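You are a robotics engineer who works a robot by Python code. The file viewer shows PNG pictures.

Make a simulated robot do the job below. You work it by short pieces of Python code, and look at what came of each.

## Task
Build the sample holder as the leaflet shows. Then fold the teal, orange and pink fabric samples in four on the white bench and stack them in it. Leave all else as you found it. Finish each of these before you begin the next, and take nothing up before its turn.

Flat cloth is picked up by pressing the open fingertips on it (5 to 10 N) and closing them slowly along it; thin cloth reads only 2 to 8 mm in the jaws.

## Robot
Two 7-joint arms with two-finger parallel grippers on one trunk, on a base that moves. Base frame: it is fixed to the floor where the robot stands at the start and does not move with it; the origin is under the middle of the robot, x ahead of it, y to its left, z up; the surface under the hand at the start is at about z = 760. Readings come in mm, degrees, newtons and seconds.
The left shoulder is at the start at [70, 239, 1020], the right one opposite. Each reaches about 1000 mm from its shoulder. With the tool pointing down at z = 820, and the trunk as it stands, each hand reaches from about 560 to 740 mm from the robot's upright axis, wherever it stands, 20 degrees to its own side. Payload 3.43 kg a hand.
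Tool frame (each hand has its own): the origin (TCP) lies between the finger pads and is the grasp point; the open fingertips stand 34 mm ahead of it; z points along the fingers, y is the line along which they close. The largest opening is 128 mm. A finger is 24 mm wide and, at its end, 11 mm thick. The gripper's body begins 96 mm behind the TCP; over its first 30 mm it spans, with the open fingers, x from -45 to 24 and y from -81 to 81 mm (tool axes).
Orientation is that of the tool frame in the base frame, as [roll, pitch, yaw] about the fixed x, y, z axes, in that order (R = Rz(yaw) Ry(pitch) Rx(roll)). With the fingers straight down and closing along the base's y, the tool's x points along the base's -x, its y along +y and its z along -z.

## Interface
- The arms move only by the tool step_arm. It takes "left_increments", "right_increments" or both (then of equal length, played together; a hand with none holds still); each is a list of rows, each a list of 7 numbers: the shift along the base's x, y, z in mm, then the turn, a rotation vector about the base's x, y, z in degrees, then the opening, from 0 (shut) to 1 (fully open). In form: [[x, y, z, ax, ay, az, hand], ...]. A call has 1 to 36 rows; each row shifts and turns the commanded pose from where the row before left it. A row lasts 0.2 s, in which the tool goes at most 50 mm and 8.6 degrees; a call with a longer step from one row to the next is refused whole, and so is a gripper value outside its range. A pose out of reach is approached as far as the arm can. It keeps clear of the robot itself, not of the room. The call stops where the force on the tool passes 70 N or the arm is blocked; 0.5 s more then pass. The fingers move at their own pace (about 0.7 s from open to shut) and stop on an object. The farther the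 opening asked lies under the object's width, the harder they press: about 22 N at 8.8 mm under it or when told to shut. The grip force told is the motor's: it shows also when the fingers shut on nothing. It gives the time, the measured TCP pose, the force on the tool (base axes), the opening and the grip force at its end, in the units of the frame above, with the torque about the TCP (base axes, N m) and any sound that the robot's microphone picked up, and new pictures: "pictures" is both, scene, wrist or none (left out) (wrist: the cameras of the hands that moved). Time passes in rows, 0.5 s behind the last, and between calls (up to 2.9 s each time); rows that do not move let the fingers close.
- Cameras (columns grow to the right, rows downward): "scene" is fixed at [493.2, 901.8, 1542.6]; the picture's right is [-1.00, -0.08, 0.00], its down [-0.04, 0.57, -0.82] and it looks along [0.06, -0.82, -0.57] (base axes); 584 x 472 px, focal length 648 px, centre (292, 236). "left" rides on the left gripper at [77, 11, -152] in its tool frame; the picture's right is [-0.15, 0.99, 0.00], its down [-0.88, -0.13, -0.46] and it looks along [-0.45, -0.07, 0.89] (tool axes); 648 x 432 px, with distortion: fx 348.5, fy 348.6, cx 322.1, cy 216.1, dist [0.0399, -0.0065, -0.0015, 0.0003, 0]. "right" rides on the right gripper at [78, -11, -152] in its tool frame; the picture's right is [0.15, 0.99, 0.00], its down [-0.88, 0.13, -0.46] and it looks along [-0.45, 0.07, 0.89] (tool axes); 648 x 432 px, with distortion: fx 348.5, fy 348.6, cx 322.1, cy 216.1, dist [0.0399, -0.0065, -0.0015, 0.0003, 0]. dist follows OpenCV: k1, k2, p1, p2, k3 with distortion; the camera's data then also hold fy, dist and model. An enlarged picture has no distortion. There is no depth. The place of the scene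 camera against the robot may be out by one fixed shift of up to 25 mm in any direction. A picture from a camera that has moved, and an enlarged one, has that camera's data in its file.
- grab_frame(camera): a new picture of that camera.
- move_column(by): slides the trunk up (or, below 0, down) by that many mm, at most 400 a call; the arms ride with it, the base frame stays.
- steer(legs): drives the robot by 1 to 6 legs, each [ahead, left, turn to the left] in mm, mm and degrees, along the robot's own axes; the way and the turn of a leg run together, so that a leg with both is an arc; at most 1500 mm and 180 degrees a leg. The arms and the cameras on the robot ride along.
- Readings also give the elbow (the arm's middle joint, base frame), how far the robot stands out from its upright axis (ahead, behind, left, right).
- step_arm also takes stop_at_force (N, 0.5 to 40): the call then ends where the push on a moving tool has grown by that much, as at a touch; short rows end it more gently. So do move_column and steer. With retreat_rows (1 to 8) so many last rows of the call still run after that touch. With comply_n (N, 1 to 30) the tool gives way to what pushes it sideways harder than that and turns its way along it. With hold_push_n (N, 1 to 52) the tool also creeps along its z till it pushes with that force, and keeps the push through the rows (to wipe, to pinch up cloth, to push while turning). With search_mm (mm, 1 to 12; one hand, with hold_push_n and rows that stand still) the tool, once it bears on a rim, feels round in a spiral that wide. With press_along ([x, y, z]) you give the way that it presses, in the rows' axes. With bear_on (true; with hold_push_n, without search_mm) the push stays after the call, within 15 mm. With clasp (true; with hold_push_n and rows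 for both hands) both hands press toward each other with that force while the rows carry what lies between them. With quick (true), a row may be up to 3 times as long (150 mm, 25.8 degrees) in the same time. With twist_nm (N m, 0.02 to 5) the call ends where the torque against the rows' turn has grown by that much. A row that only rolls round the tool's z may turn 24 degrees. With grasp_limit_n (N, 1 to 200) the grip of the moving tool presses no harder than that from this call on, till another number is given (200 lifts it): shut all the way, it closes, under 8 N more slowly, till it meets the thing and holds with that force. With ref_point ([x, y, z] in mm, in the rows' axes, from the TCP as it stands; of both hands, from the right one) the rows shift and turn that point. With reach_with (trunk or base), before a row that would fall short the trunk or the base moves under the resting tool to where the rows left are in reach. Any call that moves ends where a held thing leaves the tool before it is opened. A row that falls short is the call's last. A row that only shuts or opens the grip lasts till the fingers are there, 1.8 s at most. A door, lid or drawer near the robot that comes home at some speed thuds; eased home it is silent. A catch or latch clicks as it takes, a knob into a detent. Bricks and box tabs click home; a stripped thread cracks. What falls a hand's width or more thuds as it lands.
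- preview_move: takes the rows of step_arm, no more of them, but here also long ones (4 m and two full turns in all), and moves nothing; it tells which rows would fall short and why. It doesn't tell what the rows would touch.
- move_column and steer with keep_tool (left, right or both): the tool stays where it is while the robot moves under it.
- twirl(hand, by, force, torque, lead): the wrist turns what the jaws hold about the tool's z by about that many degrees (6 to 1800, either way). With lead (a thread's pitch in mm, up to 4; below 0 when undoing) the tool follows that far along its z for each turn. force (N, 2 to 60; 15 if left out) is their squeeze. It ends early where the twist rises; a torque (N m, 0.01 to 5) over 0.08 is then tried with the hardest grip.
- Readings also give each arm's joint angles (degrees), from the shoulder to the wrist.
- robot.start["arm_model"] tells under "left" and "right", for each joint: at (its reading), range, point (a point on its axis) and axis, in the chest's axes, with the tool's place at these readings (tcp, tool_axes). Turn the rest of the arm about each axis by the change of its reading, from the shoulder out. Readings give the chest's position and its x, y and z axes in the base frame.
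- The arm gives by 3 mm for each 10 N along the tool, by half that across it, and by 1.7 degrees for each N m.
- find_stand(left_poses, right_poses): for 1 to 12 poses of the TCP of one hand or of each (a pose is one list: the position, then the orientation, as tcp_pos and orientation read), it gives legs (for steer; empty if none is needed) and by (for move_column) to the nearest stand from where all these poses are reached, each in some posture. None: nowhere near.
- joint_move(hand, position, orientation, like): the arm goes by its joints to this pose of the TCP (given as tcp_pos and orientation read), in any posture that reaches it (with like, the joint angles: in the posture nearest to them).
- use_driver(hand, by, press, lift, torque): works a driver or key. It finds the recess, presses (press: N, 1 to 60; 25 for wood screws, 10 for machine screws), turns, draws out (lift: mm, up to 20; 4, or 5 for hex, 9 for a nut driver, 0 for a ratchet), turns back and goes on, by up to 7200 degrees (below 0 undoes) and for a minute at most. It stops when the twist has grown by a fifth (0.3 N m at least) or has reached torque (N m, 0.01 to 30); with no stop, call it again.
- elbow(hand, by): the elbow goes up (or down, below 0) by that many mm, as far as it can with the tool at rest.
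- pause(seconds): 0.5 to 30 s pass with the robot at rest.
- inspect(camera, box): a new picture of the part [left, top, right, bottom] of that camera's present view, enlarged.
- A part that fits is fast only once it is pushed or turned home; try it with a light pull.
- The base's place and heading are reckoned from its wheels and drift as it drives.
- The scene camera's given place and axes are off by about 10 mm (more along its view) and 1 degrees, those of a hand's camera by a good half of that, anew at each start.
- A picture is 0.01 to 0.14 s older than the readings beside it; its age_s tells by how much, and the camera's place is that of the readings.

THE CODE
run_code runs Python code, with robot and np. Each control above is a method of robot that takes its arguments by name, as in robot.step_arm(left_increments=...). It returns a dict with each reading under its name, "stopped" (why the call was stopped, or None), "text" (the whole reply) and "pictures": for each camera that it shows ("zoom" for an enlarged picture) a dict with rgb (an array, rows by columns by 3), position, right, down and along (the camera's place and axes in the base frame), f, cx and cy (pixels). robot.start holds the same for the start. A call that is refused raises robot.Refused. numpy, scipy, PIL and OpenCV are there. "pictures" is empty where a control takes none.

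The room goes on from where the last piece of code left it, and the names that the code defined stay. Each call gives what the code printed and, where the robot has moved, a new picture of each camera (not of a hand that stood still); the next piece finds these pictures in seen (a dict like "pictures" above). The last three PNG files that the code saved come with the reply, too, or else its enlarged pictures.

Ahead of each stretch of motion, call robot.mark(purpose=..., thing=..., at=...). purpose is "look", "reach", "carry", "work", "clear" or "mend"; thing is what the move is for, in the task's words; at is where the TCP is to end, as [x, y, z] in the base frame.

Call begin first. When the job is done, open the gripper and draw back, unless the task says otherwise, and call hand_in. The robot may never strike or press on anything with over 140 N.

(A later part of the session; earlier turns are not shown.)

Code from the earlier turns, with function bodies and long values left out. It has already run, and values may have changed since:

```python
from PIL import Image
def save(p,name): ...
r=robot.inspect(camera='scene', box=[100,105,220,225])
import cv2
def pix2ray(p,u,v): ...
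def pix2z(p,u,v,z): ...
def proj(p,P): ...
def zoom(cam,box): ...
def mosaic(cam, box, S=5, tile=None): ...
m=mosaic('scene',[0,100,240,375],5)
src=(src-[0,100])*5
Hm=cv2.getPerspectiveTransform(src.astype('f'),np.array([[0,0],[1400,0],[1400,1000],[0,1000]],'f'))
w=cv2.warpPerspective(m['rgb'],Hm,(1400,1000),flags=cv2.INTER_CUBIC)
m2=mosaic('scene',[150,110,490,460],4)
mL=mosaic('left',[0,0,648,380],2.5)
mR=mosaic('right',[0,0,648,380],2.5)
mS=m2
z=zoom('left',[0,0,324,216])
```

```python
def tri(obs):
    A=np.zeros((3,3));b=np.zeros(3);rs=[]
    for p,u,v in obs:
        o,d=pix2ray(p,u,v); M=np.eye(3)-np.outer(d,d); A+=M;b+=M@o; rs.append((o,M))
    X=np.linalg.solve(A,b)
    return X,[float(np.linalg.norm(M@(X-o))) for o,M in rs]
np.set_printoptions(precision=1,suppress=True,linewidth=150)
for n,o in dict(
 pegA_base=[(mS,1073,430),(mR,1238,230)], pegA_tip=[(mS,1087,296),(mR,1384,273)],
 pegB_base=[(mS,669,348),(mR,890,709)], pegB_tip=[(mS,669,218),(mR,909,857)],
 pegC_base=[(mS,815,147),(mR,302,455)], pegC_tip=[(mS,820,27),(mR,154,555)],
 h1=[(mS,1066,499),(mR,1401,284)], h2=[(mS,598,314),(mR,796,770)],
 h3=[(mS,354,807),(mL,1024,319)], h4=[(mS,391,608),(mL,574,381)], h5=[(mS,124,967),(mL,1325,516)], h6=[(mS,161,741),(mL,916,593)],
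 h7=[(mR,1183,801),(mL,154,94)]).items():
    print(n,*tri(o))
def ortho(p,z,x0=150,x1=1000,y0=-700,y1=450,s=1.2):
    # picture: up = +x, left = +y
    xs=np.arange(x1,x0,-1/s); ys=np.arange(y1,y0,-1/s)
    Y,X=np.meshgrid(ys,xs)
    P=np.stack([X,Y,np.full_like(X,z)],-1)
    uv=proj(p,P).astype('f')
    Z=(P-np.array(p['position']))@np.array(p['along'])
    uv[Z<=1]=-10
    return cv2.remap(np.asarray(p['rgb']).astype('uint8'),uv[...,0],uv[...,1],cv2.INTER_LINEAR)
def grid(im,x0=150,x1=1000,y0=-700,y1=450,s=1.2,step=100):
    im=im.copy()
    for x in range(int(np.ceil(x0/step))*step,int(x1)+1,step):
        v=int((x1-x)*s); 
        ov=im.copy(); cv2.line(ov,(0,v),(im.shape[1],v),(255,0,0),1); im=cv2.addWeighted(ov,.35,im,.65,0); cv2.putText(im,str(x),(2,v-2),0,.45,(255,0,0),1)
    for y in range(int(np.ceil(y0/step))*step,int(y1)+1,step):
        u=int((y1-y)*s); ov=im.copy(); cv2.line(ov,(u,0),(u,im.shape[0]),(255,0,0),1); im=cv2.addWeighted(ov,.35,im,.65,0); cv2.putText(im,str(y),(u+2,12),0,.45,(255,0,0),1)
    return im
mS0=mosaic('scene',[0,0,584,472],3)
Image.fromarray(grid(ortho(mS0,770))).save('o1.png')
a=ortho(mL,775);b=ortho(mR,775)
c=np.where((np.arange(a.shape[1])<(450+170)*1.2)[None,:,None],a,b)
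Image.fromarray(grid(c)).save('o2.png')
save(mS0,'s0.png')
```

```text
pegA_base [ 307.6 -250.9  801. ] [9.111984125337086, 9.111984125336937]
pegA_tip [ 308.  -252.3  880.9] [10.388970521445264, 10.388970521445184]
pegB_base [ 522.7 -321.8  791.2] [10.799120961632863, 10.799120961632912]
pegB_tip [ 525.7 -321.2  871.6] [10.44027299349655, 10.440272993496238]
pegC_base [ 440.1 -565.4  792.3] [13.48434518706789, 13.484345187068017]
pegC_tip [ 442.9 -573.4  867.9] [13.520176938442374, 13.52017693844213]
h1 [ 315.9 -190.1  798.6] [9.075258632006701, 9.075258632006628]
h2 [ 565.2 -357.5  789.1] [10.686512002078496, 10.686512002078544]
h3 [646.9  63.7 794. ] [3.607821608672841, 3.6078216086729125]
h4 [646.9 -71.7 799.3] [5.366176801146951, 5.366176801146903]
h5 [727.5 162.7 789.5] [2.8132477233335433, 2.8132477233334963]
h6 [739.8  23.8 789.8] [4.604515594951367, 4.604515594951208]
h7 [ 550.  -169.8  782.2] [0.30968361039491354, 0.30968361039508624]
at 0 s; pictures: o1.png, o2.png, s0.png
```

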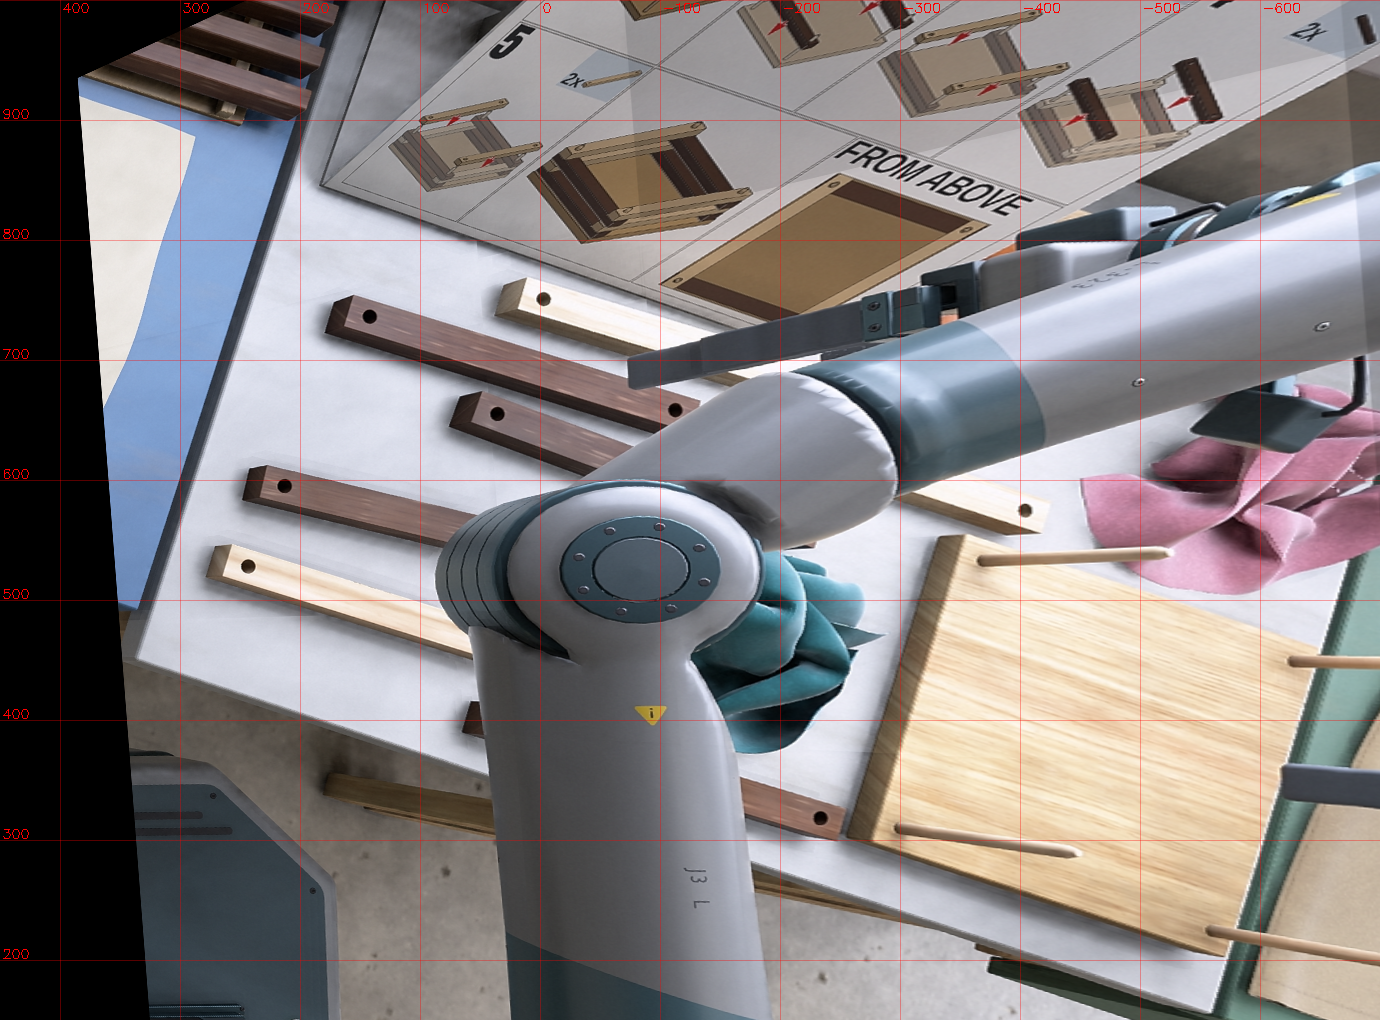

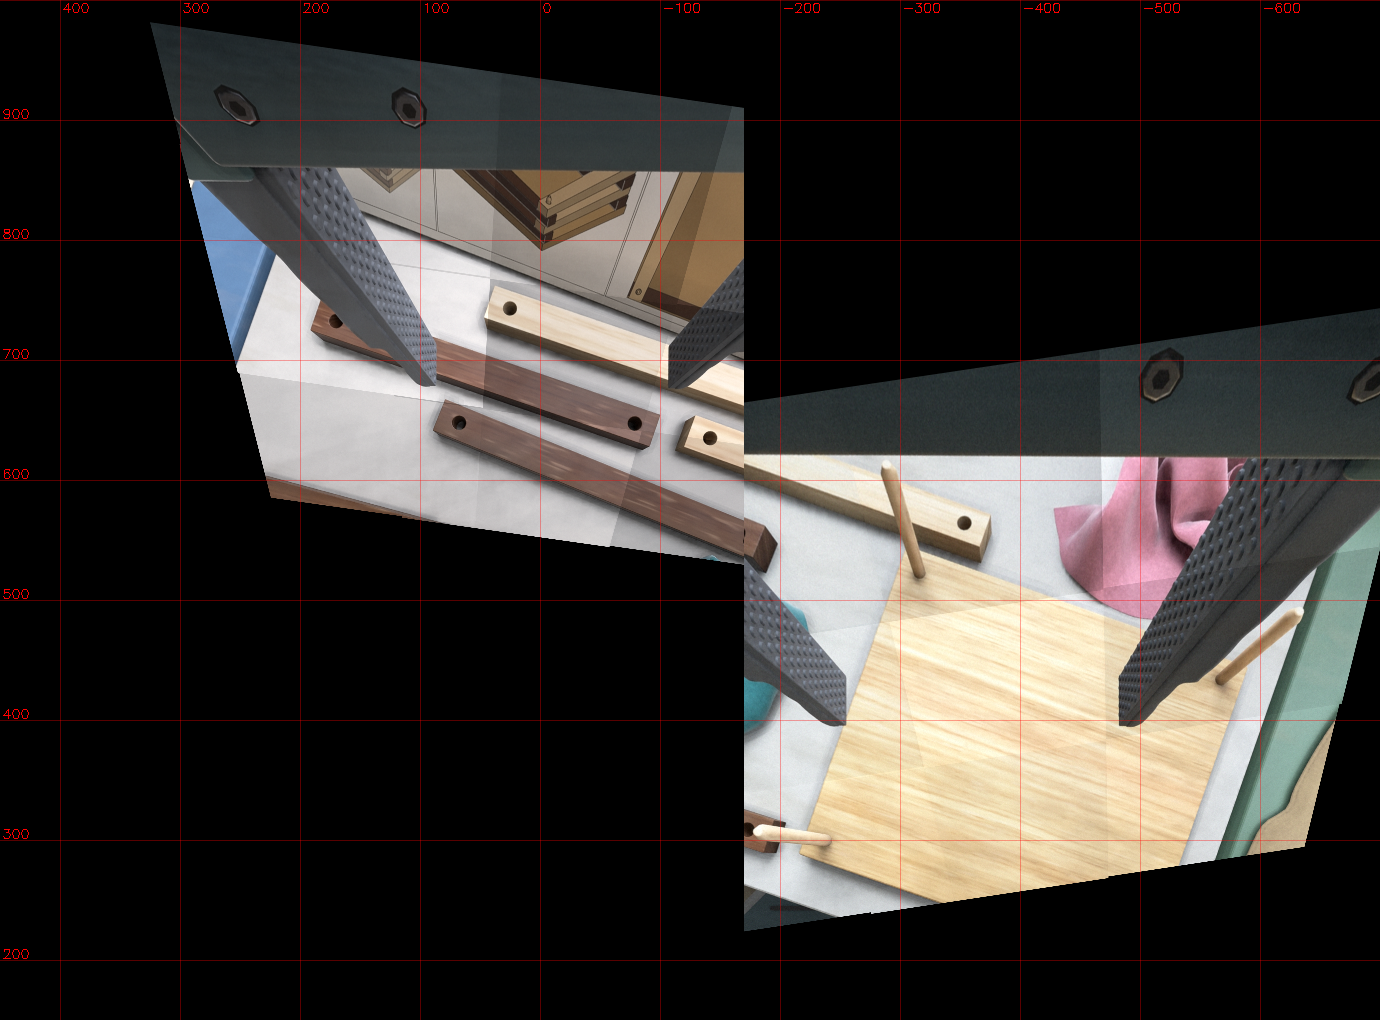

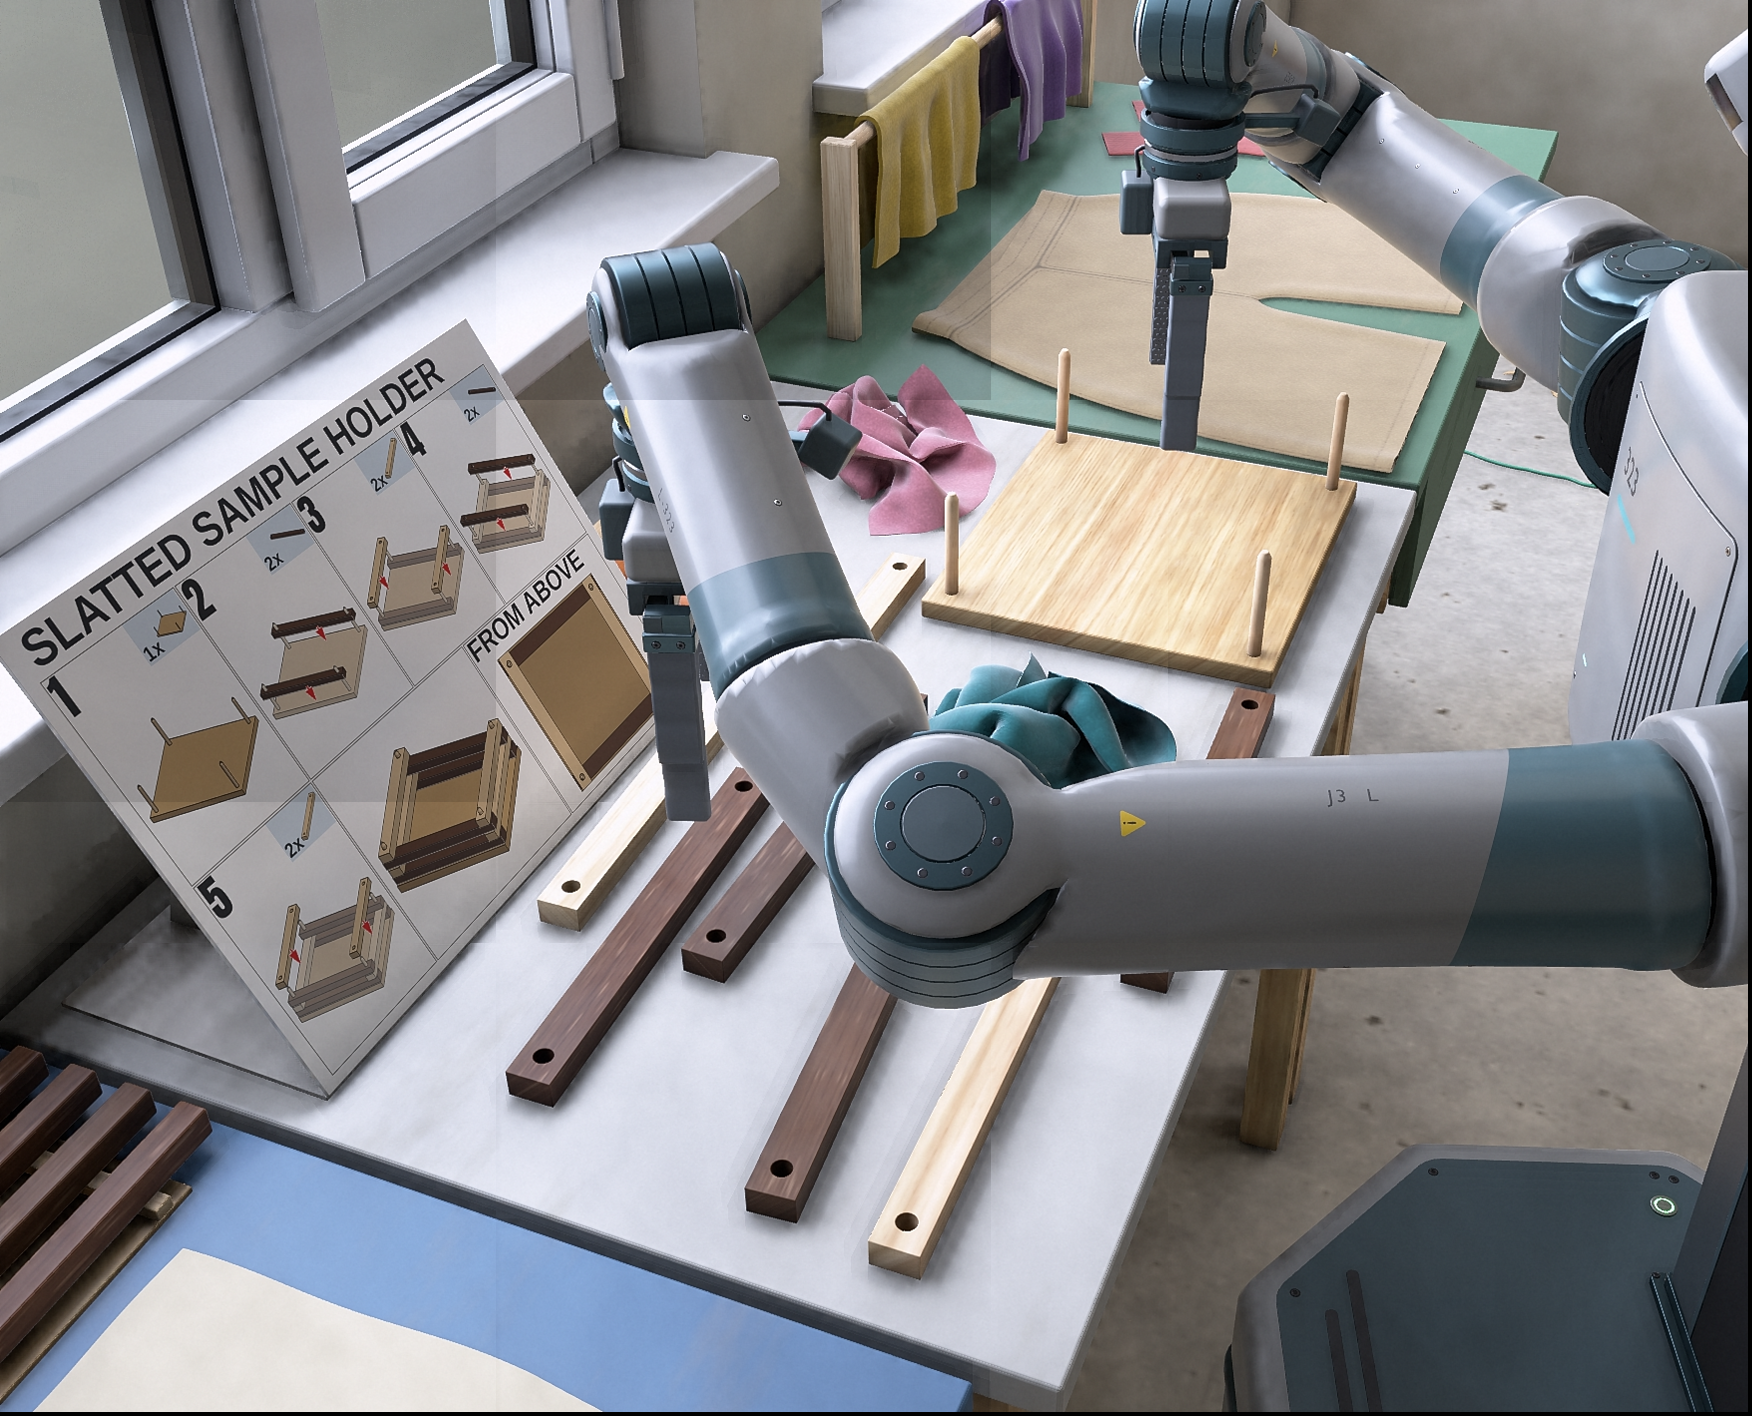

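```python
from scipy.spatial.transform import Rotation as Rot
from scipy.optimize import least_squares
AM=robot.start['arm_model']
def fk(hand,q,chest=None):
    m=AM[hand]; R=np.eye(3); t=np.zeros(3); pts=[]
    for i in range(7):
        p=np.array(m['point'][i]);a=np.array(m['axis'][i]);a=a/np.linalg.norm(a)
        pts.append(R@p+t)
        Ri=Rot.from_rotvec(a*np.radians(q[i]-m['at'][i])).as_matrix()
        t=t+R@(p-Ri@p); R=R@Ri
    tcp=R@np.array(m['tcp'])+t; Rt=R@np.array(m['tool_axes']).T
    pts=np.array(pts)
    if chest is not None:
        c,Rc=chest; tcp=Rc@tcp+c; Rt=Rc@Rt; pts=pts@Rc.T+c
    return tcp,Rt,pts
def RPY(o): return Rot.from_euler('xyz',o,degrees=True).as_matrix()
def rpy(R): return Rot.from_matrix(R).as_euler('xyz',degrees=True)
def chest_of(r): return np.array(r['chest position']),np.array(r['chest axes']).T
def down(yaw,tilt=0,tilt_dir=0):
    # fingers down; yaw = direction of the tool's x (camera side) in base; tilt: fingers lean toward tilt_dir
    a=np.radians(yaw); x=np.array([np.cos(a),np.sin(a),0]); z=np.array([0,0,-1.]); y=np.cross(z,x)
    R=np.stack([x,y,z],1)
    if tilt:
        b=np.radians(tilt_dir); ax=np.cross(z,[np.cos(b),np.sin(b),0])
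        R=Rot.from_rotvec(ax*np.radians(tilt)).as_matrix()@R
    return R
def ik(hand,p,R,chest,q0,w=0.02):
    rg=np.array(AM[hand]['range']); q0=np.clip(q0,rg[:,0]+.1,rg[:,1]-.1)
    def f(q):
        t,Rt,_=fk(hand,q,chest)
        return np.r_[t-p,np.degrees(Rot.from_matrix(Rt@R.T).as_rotvec())*3,w*(q-q0)]
    s=least_squares(f,q0,bounds=(rg[:,0],rg[:,1]),max_nfev=60)
    return s.x,np.linalg.norm(s.fun[:6])
r0=robot.start
for h in ['left','right']:
    t,R,pts=fk(h,r0[h+'_joint angles'],chest_of(r0)); print(t,rpy(R)); print(pts)
targets=dict(D1=(355,-65,797),D2=(560,90,797),D3=(598,-53,797),D4=(688,45,797),L1=(490,130,797),L2=(600,-248,797),L3=(705,-88,797),L4=(830,-380,797),
 Pf=(266,-373,820),Pr=(482,-443,820),Pfh=(266,-373,930),Prh=(482,-443,930))
for dz in [150,250,330]:
    ch=(chest_of(r0)[0]+[0,0,dz],chest_of(r0)[1])
    print('dz',dz)
    for n,p in targets.items():
        s=''
        for yaw in [251.5,71.5]:
            q,e=ik('right',np.array(p),down(yaw),ch,np.array([50,40,-40,100,-60,80,-112+(yaw-180)*(-1)]))
            s+=f' | {yaw} e={e:.1f} {np.round(q)} el={np.round(fk("right",q,ch)[2][3])}'
        print(n,s)
```

```text
[650.4  -1.7 903.5] [-180.    -0.  -179.7]
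[[  70.   163.3 1019.8]
 [  70.   239.4 1019.9]
 [ 197.1  256.2 1009.7]
 [ 498.4  266.7 1000.7]
 [ 567.7  187.9 1041.2]
 [ 650.4   -1.6 1139.5]
 [ 650.4   -1.6 1084.5]]
[ 354.5 -379.2  942.6] [-180.     0.3 -179.9]
[[  70.  -163.3 1019.9]
 [  70.  -239.5 1019.8]
 [ 105.4 -362.9 1014.9]
 [ 213.4 -644.4 1022.2]
 [ 275.  -570.9 1081.1]
 [ 353.2 -379.2 1178.6]
 [ 353.5 -379.2 1123.6]]
dz 150
D1  | 251.5 e=0.0 [  53.   24.  -77.  135. -118.  110. -149.] el=[ 395. -384.  930.] | 71.5 e=0.0 [  51.   24.  -76.  135. -118.  112.   30.] el=[ 390. -382.  922.]
D2  | 251.5 e=0.0 [  69.    4.  -83.   86. -111.   94. -171.] el=[ 473. -237. 1020.] | 71.5 e=0.0 [  68.    4.  -82.   86. -112.   95.    8.] el=[ 471. -236. 1016.]
D3  | 251.5 e=7.8 [  94.   17. -118.   95.  -90.   63. -172.] el=[ 488. -335. 1186.] | 71.5 e=0.0 [  66.   20.  -76.   93. -112.   96.   -2.] el=[ 451. -357. 1011.]
D4  | 251.5 e=34.7 [  91.    3. -116.   74.  -90.   63. -172.] el=[ 499. -230. 1166.] | 71.5 e=0.0 [  73.    2.  -82.   61. -108.   88.  -14.] el=[ 483. -223. 1052.]
L1  | 251.5 e=0.0 [  67.   -0.  -84.   93. -113.   97. -160.] el=[ 466. -206. 1006.] | 71.5 e=0.0 [  66.   -0.  -83.   93. -114.   98.   19.] el=[ 463. -206. 1000.]
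L2  | 251.5 e=28.3 [ 111.   28. -147.  107.  -95.   41. -172.] el=[ 441. -425. 1280.] | 71.5 e=0.0 [  61.   41.  -68.  100. -111.   95.  -18.] el=[ 375. -499. 1014.]
L3  | 251.5 e=44.0 [  99.   13. -129.   85.  -90.   52. -172.] el=[ 491. -313. 1214.] | 71.5 e=0.0 [  72.   17.  -78.   70. -109.   90.  -20.] el=[ 470. -331. 1044.]
L4  | 251.5 e=105.5 [ 101.   28. -147.   76. -108.   31. -172.] el=[ 453. -428. 1218.] | 71.5 e=10.2 [ 79.  15. -85.  10. -94.  77. -76.] el=[ 486. -317. 1094.]
Pf  | 251.5 e=43.8 [ 111.   70. -147.  144. -109.   68. -172.] el=[ 231. -636. 1202.] | 71.5 e=29.4 [ -12.   72.   -4.  144. -106.   95.  -19.] el=[  75. -646. 1032.]
Pr  | 251.5 e=55.1 [ 115.   61. -147.  126. -116.   61. -172.] el=[ 282. -607. 1239.] | 71.5 e=0.0 [  45.   70.  -53.  115. -105.   90.  -32.] el=[ 203. -634. 1063.]
Pfh  | 251.5 e=61.2 [  36.   70.  -27.  144.  -77.  115. -172.] el=[ 186. -637. 1057.] | 71.5 e=43.6 [  6.  68.   7. 144. -80. 115. -13.] el=[ 117. -639. 1019.]
Prh  | 251.5 e=70.3 [ 131.   62. -147.  131. -104.   71. -172.] el=[ 251. -609. 1293.] | 71.5 e=0.0 [ 54.  71. -47. 117. -96. 103. -30.] el=[ 215. -637. 1093.]
dz 250
D1  | 251.5 e=0.0 [  44.   26.  -82.  127. -132.  102. -158.] el=[ 348. -400.  984.] | 71.5 e=0.0 [  42.   26.  -80.  127. -133.  104.   20.] el=[ 340. -398.  976.]
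D2  | 251.5 e=0.0 [  69.    2.  -98.   79. -109.   78. -172.] el=[ 470. -226. 1114.] | 71.5 e=0.0 [  61.    3.  -85.   79. -119.   87.    4.] el=[ 447. -227. 1065.]
D3  | 251.5 e=7.5 [  91.   10. -131.   88.  -90.   49. -172.] el=[ 496. -292. 1253.] | 71.5 e=0.0 [  60.   19.  -80.   86. -119.   87.   -6.] el=[ 432. -346. 1064.]
D4  | 251.5 e=36.8 [  86.   -2. -127.   67.  -90.   51. -172.] el=[ 495. -199. 1220.] | 71.5 e=0.0 [  67.   -1.  -85.   51. -111.   80.  -19.] el=[ 465. -198. 1105.]
L1  | 251.5 e=0.0 [  59.   -0.  -88.   86. -121.   90. -165.] el=[ 439. -204. 1053.] | 71.5 e=0.0 [  58.   -0.  -87.   86. -122.   91.   14.] el=[ 435. -203. 1046.]
L2  | 251.5 e=22.2 [  99.   26. -147.   99. -100.   36. -172.] el=[ 463. -411. 1301.] | 71.5 e=0.0 [  54.   39.  -72.   92. -117.   86.  -22.] el=[ 363. -485. 1073.]
L3  | 251.5 e=42.4 [  93.    8. -139.   77.  -90.   41. -172.] el=[ 498. -275. 1264.] | 71.5 e=0.0 [  65.   14.  -81.   61. -112.   81.  -24.] el=[ 458. -309. 1099.]
L4  | 251.5 e=101.2 [  90.   26. -147.   66. -111.   25. -172.] el=[ 464. -410. 1245.] | 71.5 e=25.0 [  70.   14.  -66.   10. -112.   68.  -76.] el=[ 472. -314. 1139.]
Pf  | 251.5 e=0.1 [  85.   76. -138.  143. -137.   62. -172.] el=[ 192. -650. 1235.] | 71.5 e=0.0 [  17.   79.  -62.  143. -133.   74.   -5.] el=[ 117. -655. 1170.]
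Pr  | 251.5 e=41.2 [ 101.   59. -147.  117. -124.   49. -172.] el=[ 310. -595. 1289.] | 71.5 e=0.0 [  38.   67.  -59.  108. -113.   80.  -33.] el=[ 204. -622. 1128.]
Pfh  | 251.5 e=47.5 [ 113.   70. -147.  144. -106.   69. -172.] el=[ 234. -635. 1309.] | 71.5 e=31.7 [ -11.   70.   -1.  144. -103.   99.  -20.] el=[  74. -643. 1121.]
Prh  | 251.5 e=56.5 [ 117.   62. -147.  126. -115.   62. -172.] el=[ 279. -608. 1344.] | 71.5 e=0.0 [  45.   70.  -52.  115. -104.   91.  -32.] el=[ 203. -635. 1166.]
dz 330
D1  | 251.5 e=0.0 [  38.   26.  -85.  117. -140.   93. -164.] el=[ 317. -401. 1038.] | 71.5 e=0.0 [  36.   26.  -83.  117. -141.   95.   14.] el=[ 308. -400. 1030.]
D2  | 251.5 e=0.5 [  75.   -5. -123.   69.  -94.   55. -172.] el=[ 476. -175. 1226.] | 71.5 e=0.0 [  56.    0.  -88.   69. -123.   80.   -1.] el=[ 426. -210. 1111.]
D3  | 251.5 e=9.7 [  85.    5. -139.   80.  -90.   40. -172.] el=[ 495. -257. 1287.] | 71.5 e=0.0 [  55.   16.  -83.   77. -122.   80.  -10.] el=[ 416. -327. 1111.]
D4  | 251.5 e=41.7 [  80.   -6. -135.   59.  -90.   43. -172.] el=[ 483. -172. 1252.] | 71.5 e=0.0 [  62.   -7.  -87.   34. -111.   71.  -27.] el=[ 443. -154. 1154.]
L1  | 251.5 e=0.0 [  54.   -2.  -91.   77. -125.   82. -170.] el=[ 414. -193. 1097.] | 71.5 e=0.0 [  53.   -2.  -90.   77. -127.   83.    9.] el=[ 410. -193. 1091.]
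L2  | 251.5 e=20.9 [  89.   23. -147.   90. -103.   32. -172.] el=[ 470. -393. 1316.] | 71.5 e=0.0 [  50.   36.  -75.   83. -120.   77.  -25.] el=[ 357. -465. 1123.]
L3  | 251.5 e=44.3 [  85.    3. -145.   69.  -90.   33. -172.] el=[ 495. -245. 1289.] | 71.5 e=0.0 [  61.    9.  -84.   48. -113.   73.  -30.] el=[ 447. -275. 1146.]
L4  | 251.5 e=102.0 [  81.   23. -147.   56. -113.   20. -172.] el=[ 462. -389. 1260.] | 71.5 e=43.2 [  63.   13.  -56.   10. -122.   58.  -76.] el=[ 457. -311. 1177.]
Pf  | 251.5 e=0.1 [  59.   72. -120.  132. -144.   59. -172.] el=[ 197. -638. 1254.] | 71.5 e=0.0 [  12.   73.  -64.  132. -141.   69.   -7.] el=[ 115. -639. 1200.]
Pr  | 251.5 e=30.8 [  91.   54. -147.  107. -127.   39. -172.] el=[ 336. -576. 1326.] | 71.5 e=0.0 [  35.   62.  -63.  100. -118.   72.  -35.] el=[ 211. -606. 1175.]
Pfh  | 251.5 e=9.5 [  98.   75. -147.  144. -131.   62. -172.] el=[ 201. -648. 1340.] | 71.5 e=7.3 [  15.   81.  -55.  144. -126.   76.   -8.] el=[ 113. -658. 1264.]
Prh  | 251.5 e=45.3 [ 105.   60. -147.  120. -122.   53. -172.] el=[ 301. -600. 1384.] | 71.5 e=0.0 [  40.   68.  -57.  111. -111.   83.  -33.] el=[ 203. -627. 1220.]
at 0 s; pictures: none, as the robot has not moved
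```

```python
S=dict(r=robot.start)
def upd(r):
    S['r']=r; return r
def pose(h,r=None):
    r=r or S['r']; return np.array(r[h+'_tcp_pos'],float),RPY(r[h+'_orientation'])
def show(r=None,hands=('left','right')):
    r=r or S['r']
    print('t',r['t'],'stopped',r['stopped'],'chest z',r['chest position'][2])
    for h in hands:
        print(' ',h,r[h+'_tcp_pos'],r[h+'_orientation'],'F',r[h+'_contact_force'],'T',r[h+'_ft_torque'],'open',r[h+'_opening'],'grip',r[h+'_finger_force'],'q',r[h+'_joint angles'],'el',r[h+'_elbow'])
    for l in r['text'].split('\n'):
        if any(k in l.lower() for k in ['sound','short','thud','click','hear','touch']): print('  !',l)
views=[]
def addview(name,cam,m):
    p,R=pose(cam) if cam!='scene' else (None,None)
    m=dict(m); m.update(name=name,cam=cam,tp=p,tR=R); V[name]=m; return m
V={}
addview('R0','right',mR); addview('L0','left',mL); addview('S0','scene',mS)
robot.mark(purpose='reach',thing='dark slats (trunk up to reach over the dowels)',at=[358,-381,1275])
r=upd(robot.move_column(by=335)); show(); print(r['text'])
save(addview('R1','right',mosaic('right',[0,0,648,380],2.5)),'a.png')
save(addview('L1','left',mosaic('left',[0,0,648,380],2.5)),'b.png')
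```

```text
t 5.2 stopped None chest z 1353.0
  left [654.6, -3.2, 1234.4] [179.8, -0.3, -179.7] F [-0.2, 0.0, -0.2] T [0.0, -0.03, 0.0] open 128.0 grip 0.1 q [85.5, 7.6, -62.2, 77.7, 79.0, -115.4, 66.8] el [498.0, 267.0, 1335.0]
  right [358.9, -380.9, 1274.9] [179.9, 0.1, -179.9] F [0.2, 0.5, -0.2] T [-0.09, 0.05, 0.0] open 128.0 grip 0.1 q [82.8, 74.0, -47.5, 136.7, -64.1, 114.9, -112.4] el [213.0, -645.0, 1358.0]
t: 5.2
left_tcp_pos: [654.6, -3.2, 1234.4]
left_orientation: [179.8, -0.3, -179.7]
left_contact_force: [-0.2, 0.0, -0.2]
left_ft_torque: [0.0, -0.03, 0.0]
left_opening: 128.0
left_finger_force: 0.1
left_joint angles: [85.5, 7.6, -62.2, 77.7, 79.0, -115.4, 66.8]
left_elbow: [498.0, 267.0, 1335.0]
right_tcp_pos: [358.9, -380.9, 1274.9]
right_orientation: [179.9, 0.1, -179.9]
right_contact_force: [0.2, 0.5, -0.2]
right_ft_torque: [-0.09, 0.05, 0.0]
right_opening: 128.0
right_finger_force: 0.1
right_joint angles: [82.8, 74.0, -47.5, 136.7, -64.1, 114.9, -112.4]
right_elbow: [213.0, -645.0, 1358.0]
trunk travel left (down, up): [-835.0, 105.0]
robot x, y, heading: [-1.3, -1.5, -0.2]
stands out: [710.0, 300.0, 350.0, 730.0]
chest position: [5.4, -2.4, 1353.0]
chest axes: [[1.0, 0.0, -0.004], [0.0, 1.0, 0.0018], [0.004, -0.0018, 1.0]]
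at 5 s; pictures: scene, right, left, a.png, b.png
```

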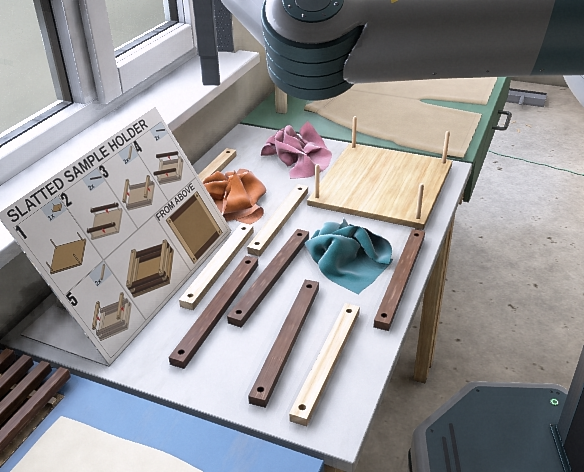

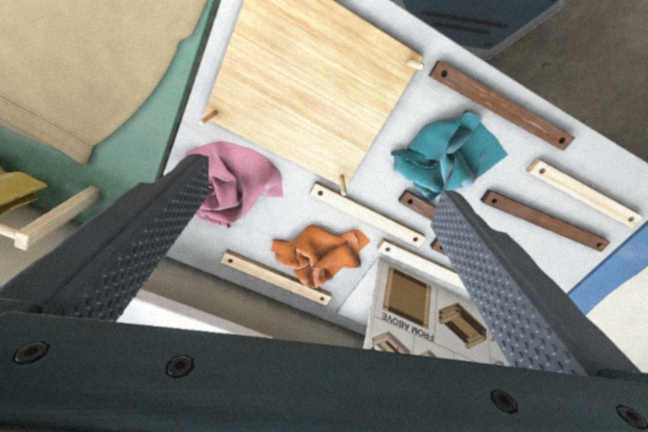

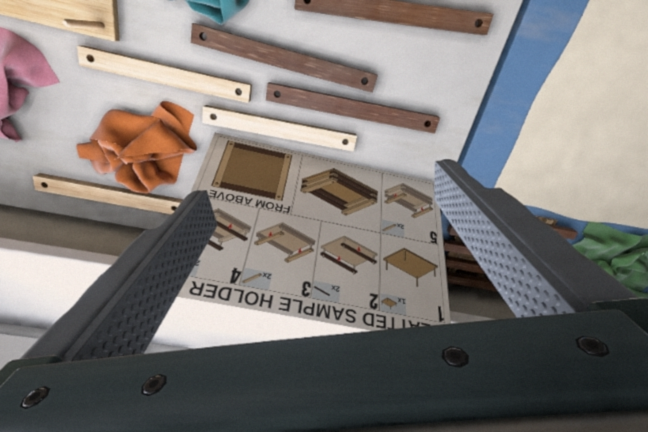

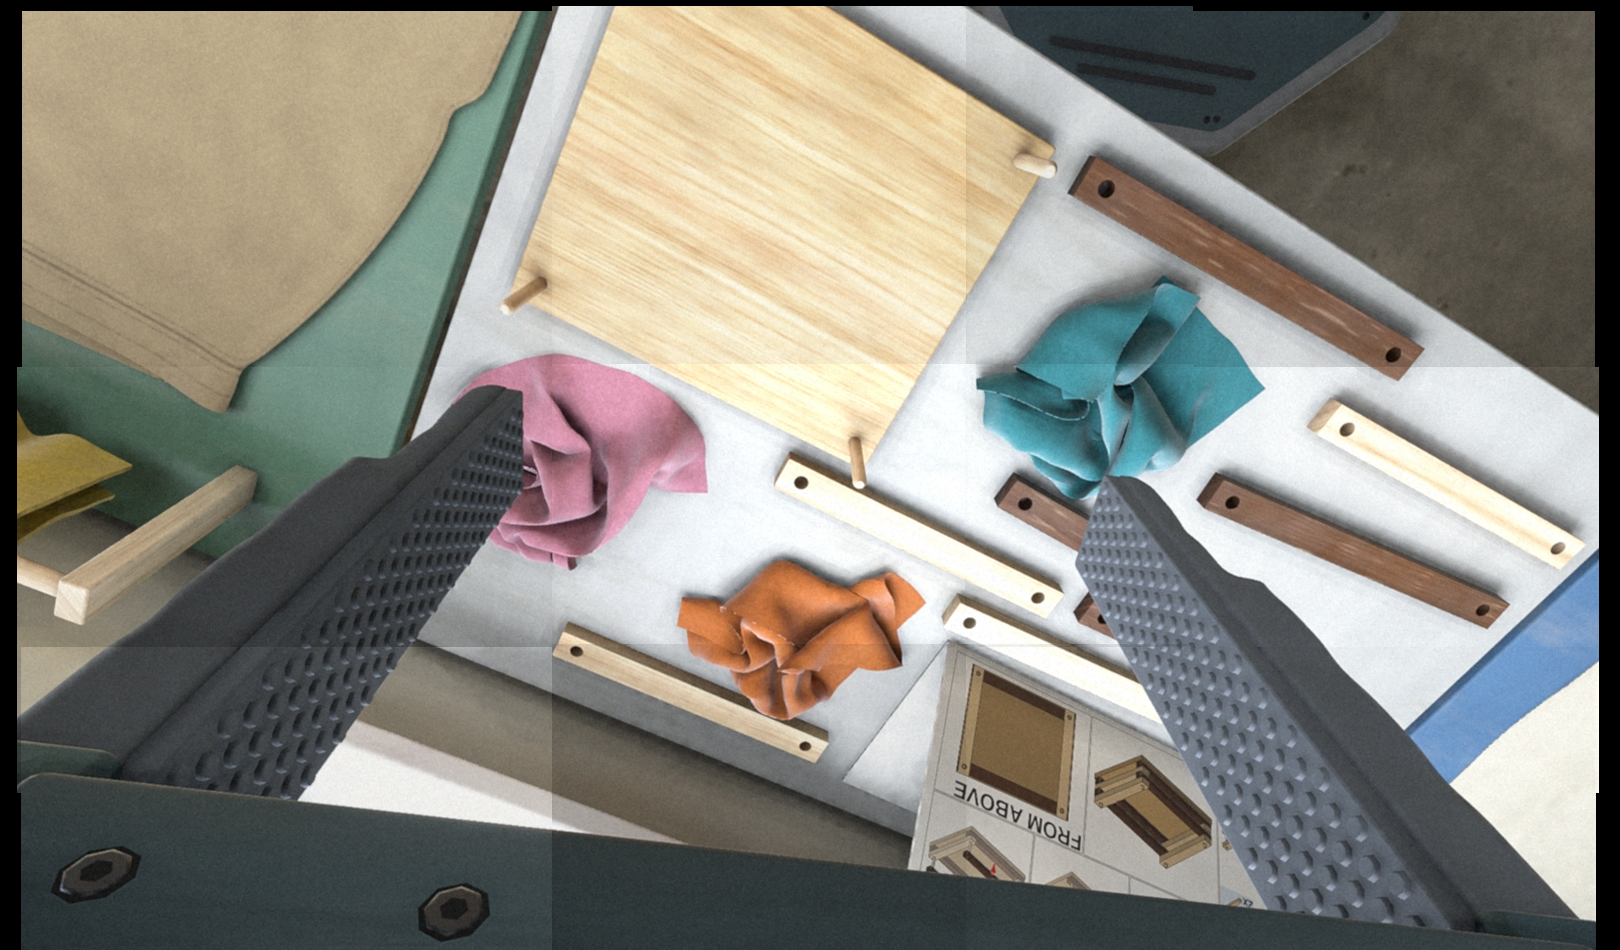

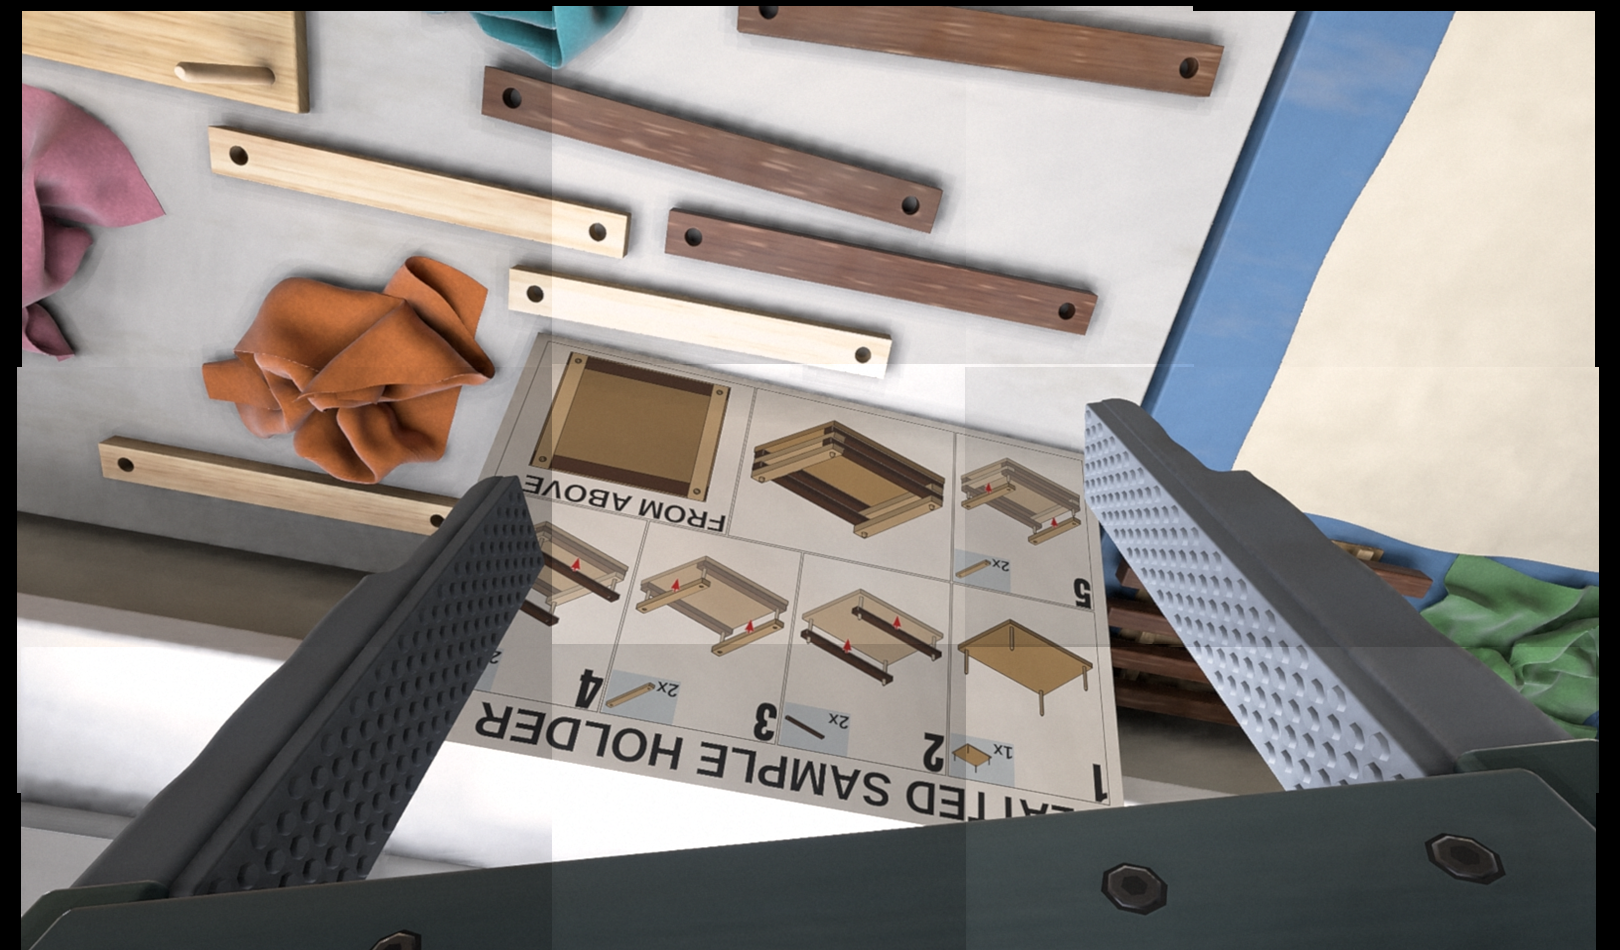

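```python
save(addview('S1','scene',mosaic('scene',[150,110,490,460],4)),'a.png')
m=mosaic('scene',[190,110,400,300],6); save(m,'b.png'); addview('S1b','scene',m);
```

```text
at 5 s; pictures: a.png, b.png
```

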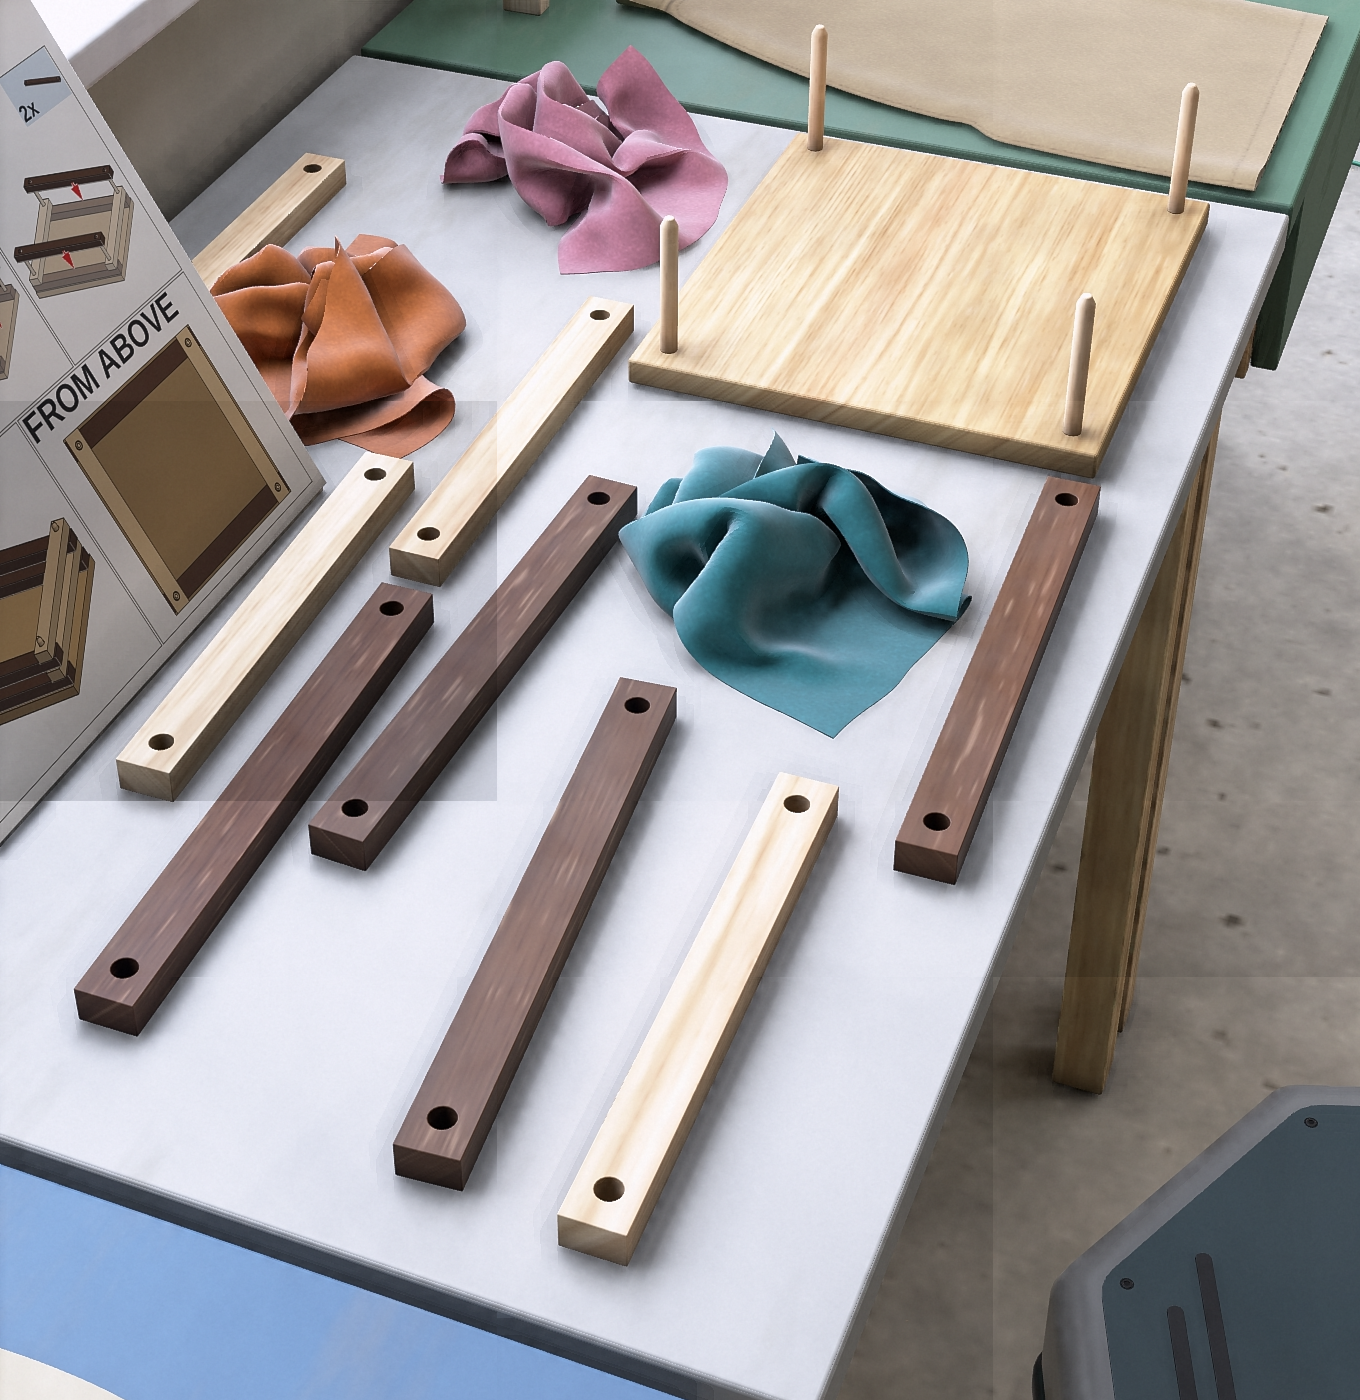

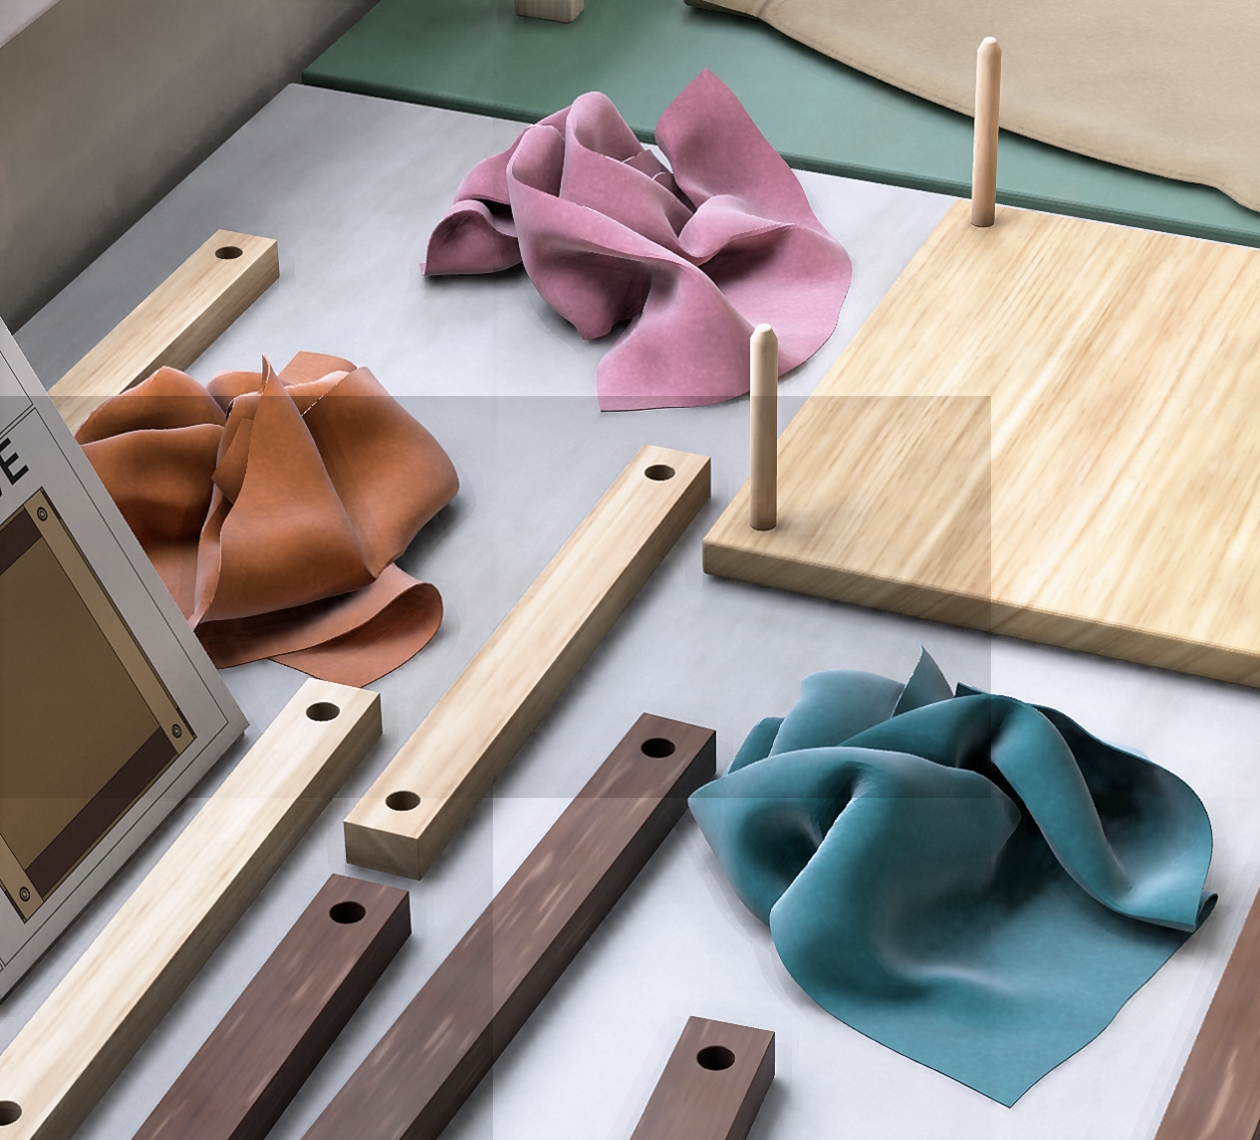

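```python
from scipy.ndimage import map_coordinates, gaussian_filter
def refine_hole(m,u,v,rad):
    g=gaussian_filter(np.asarray(m['rgb'],float)[...,0],0.8)
    for it in range(3):
        th=np.linspace(0,2*np.pi,48,endpoint=False); rs=np.arange(rad*0.35,rad*1.7,0.25)
        pts=[]
        for t in th:
            pr=map_coordinates(g,[v+rs*np.sin(t),u+rs*np.cos(t)],order=1,mode='nearest')
            d=np.gradient(pr); k=np.argmax(d); pts.append([u+rs[k]*np.cos(t),v+rs[k]*np.sin(t)])
        pts=np.array(pts,'f'); keep=np.ones(len(pts),bool)
        for j in range(4):
            (cu,cv),(a,b),an=cv2.fitEllipse(pts[keep]); c,s=np.cos(np.radians(an)),np.sin(np.radians(an))
            d=pts-[cu,cv]; e=np.abs(np.hypot((d[:,0]*c+d[:,1]*s)/(a/2),(-d[:,0]*s+d[:,1]*c)/(b/2))-1)
            keep=e<=max(np.percentile(e,70),0.03)
        u,v=cu,cv
    return u,v,max(a,b)
OBS={}
def addobs(view,d,rad=None):
    for k,(u,v) in d.items():
        if rad and k[0] in 'DL' and len(k)==3:
            uu,vv,dia=refine_hole(V[view],u,v,rad)
            if np.hypot(uu-u,vv-v)>3: print('far',view,k,u,v,uu,vv); uu,vv=u,v
            OBS[view,k]=(uu,vv)
        else: OBS[view,k]=(u,v)
addobs('S1',dict(D1r=(1066,499),D1l=(936,821),D2r=(637,705),D2l=(442,1117),D3r=(597,498),D3l=(354,807),D4r=(391,608),D4l=(124,967),L1r=(796,804),L1l=(608,1189),L2r=(598,314),L2l=(428,534),L3r=(374,474),L3l=(161,741),L4r=(312,168)),10)
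addobs('R1',dict(D1r=(1105,189),D1l=(1393,355),D2r=(1231,502),D2l=(1483,609),D3r=(1024,504),L1r=(1346,429),L1l=(1557,548),L2r=(800,482),L2l=(1038,597),L3r=(969,622),L4r=(576,651),L4l=(805,746)),7)
addobs('L1',dict(D2l=(1188,68),D3r=(512,98),D3l=(910,205),D4r=(693,237),D4l=(1066,311),L2r=(238,155),L2l=(597,232),L3r=(535,293),L3l=(863,354),L4r=(125,464)),9)
addobs('R0',dict(D1r=(1401,284),L2r=(796,770),D2r=(1540,800)),13)
addobs('L0',dict(D3r=(154,94),D3l=(1024,319),D4r=(574,381),L2l=(376,371),L3r=(265,486),L3l=(916,593)),18)
def crops(lst,name,R=30,s=5,cols=6):
    tiles=[]
    for view,u,v,lab in lst:
        M=np.array([[s,0,(R-u)*s],[0,s,(R-v)*s]],float)
        t=cv2.warpAffine(np.asarray(V[view]['rgb']).astype('uint8'),M,(2*R*s,2*R*s),flags=cv2.INTER_CUBIC)
        cv2.drawMarker(t,(R*s,R*s),(255,0,0),0,14,1); cv2.putText(t,f'{view} {lab}',(3,14),0,.5,(0,0,255),1); tiles.append(t)
    while len(tiles)%cols: tiles.append(tiles[0]*0)
    Image.fromarray(np.vstack([np.hstack(tiles[i:i+cols]) for i in range(0,len(tiles),cols)])).save(name)
pg=[('S1',1087,296,'At'),('S1',669,218,'Bt'),('S1',820,27,'Ct'),('S1',1191,85,'Dt'),
('R0',1384,273,'At'),('R0',909,857,'Bt'),('R0',154,555,'Ct'),('L1',181,72,'Bt'),('R1',1051,170,'At'),('R1',860,484,'Bt'),('R1',506,309,'Ct')]
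crops(pg,'a.png',cols=4)
```

```text
at 5 s; pictures: a.png
```

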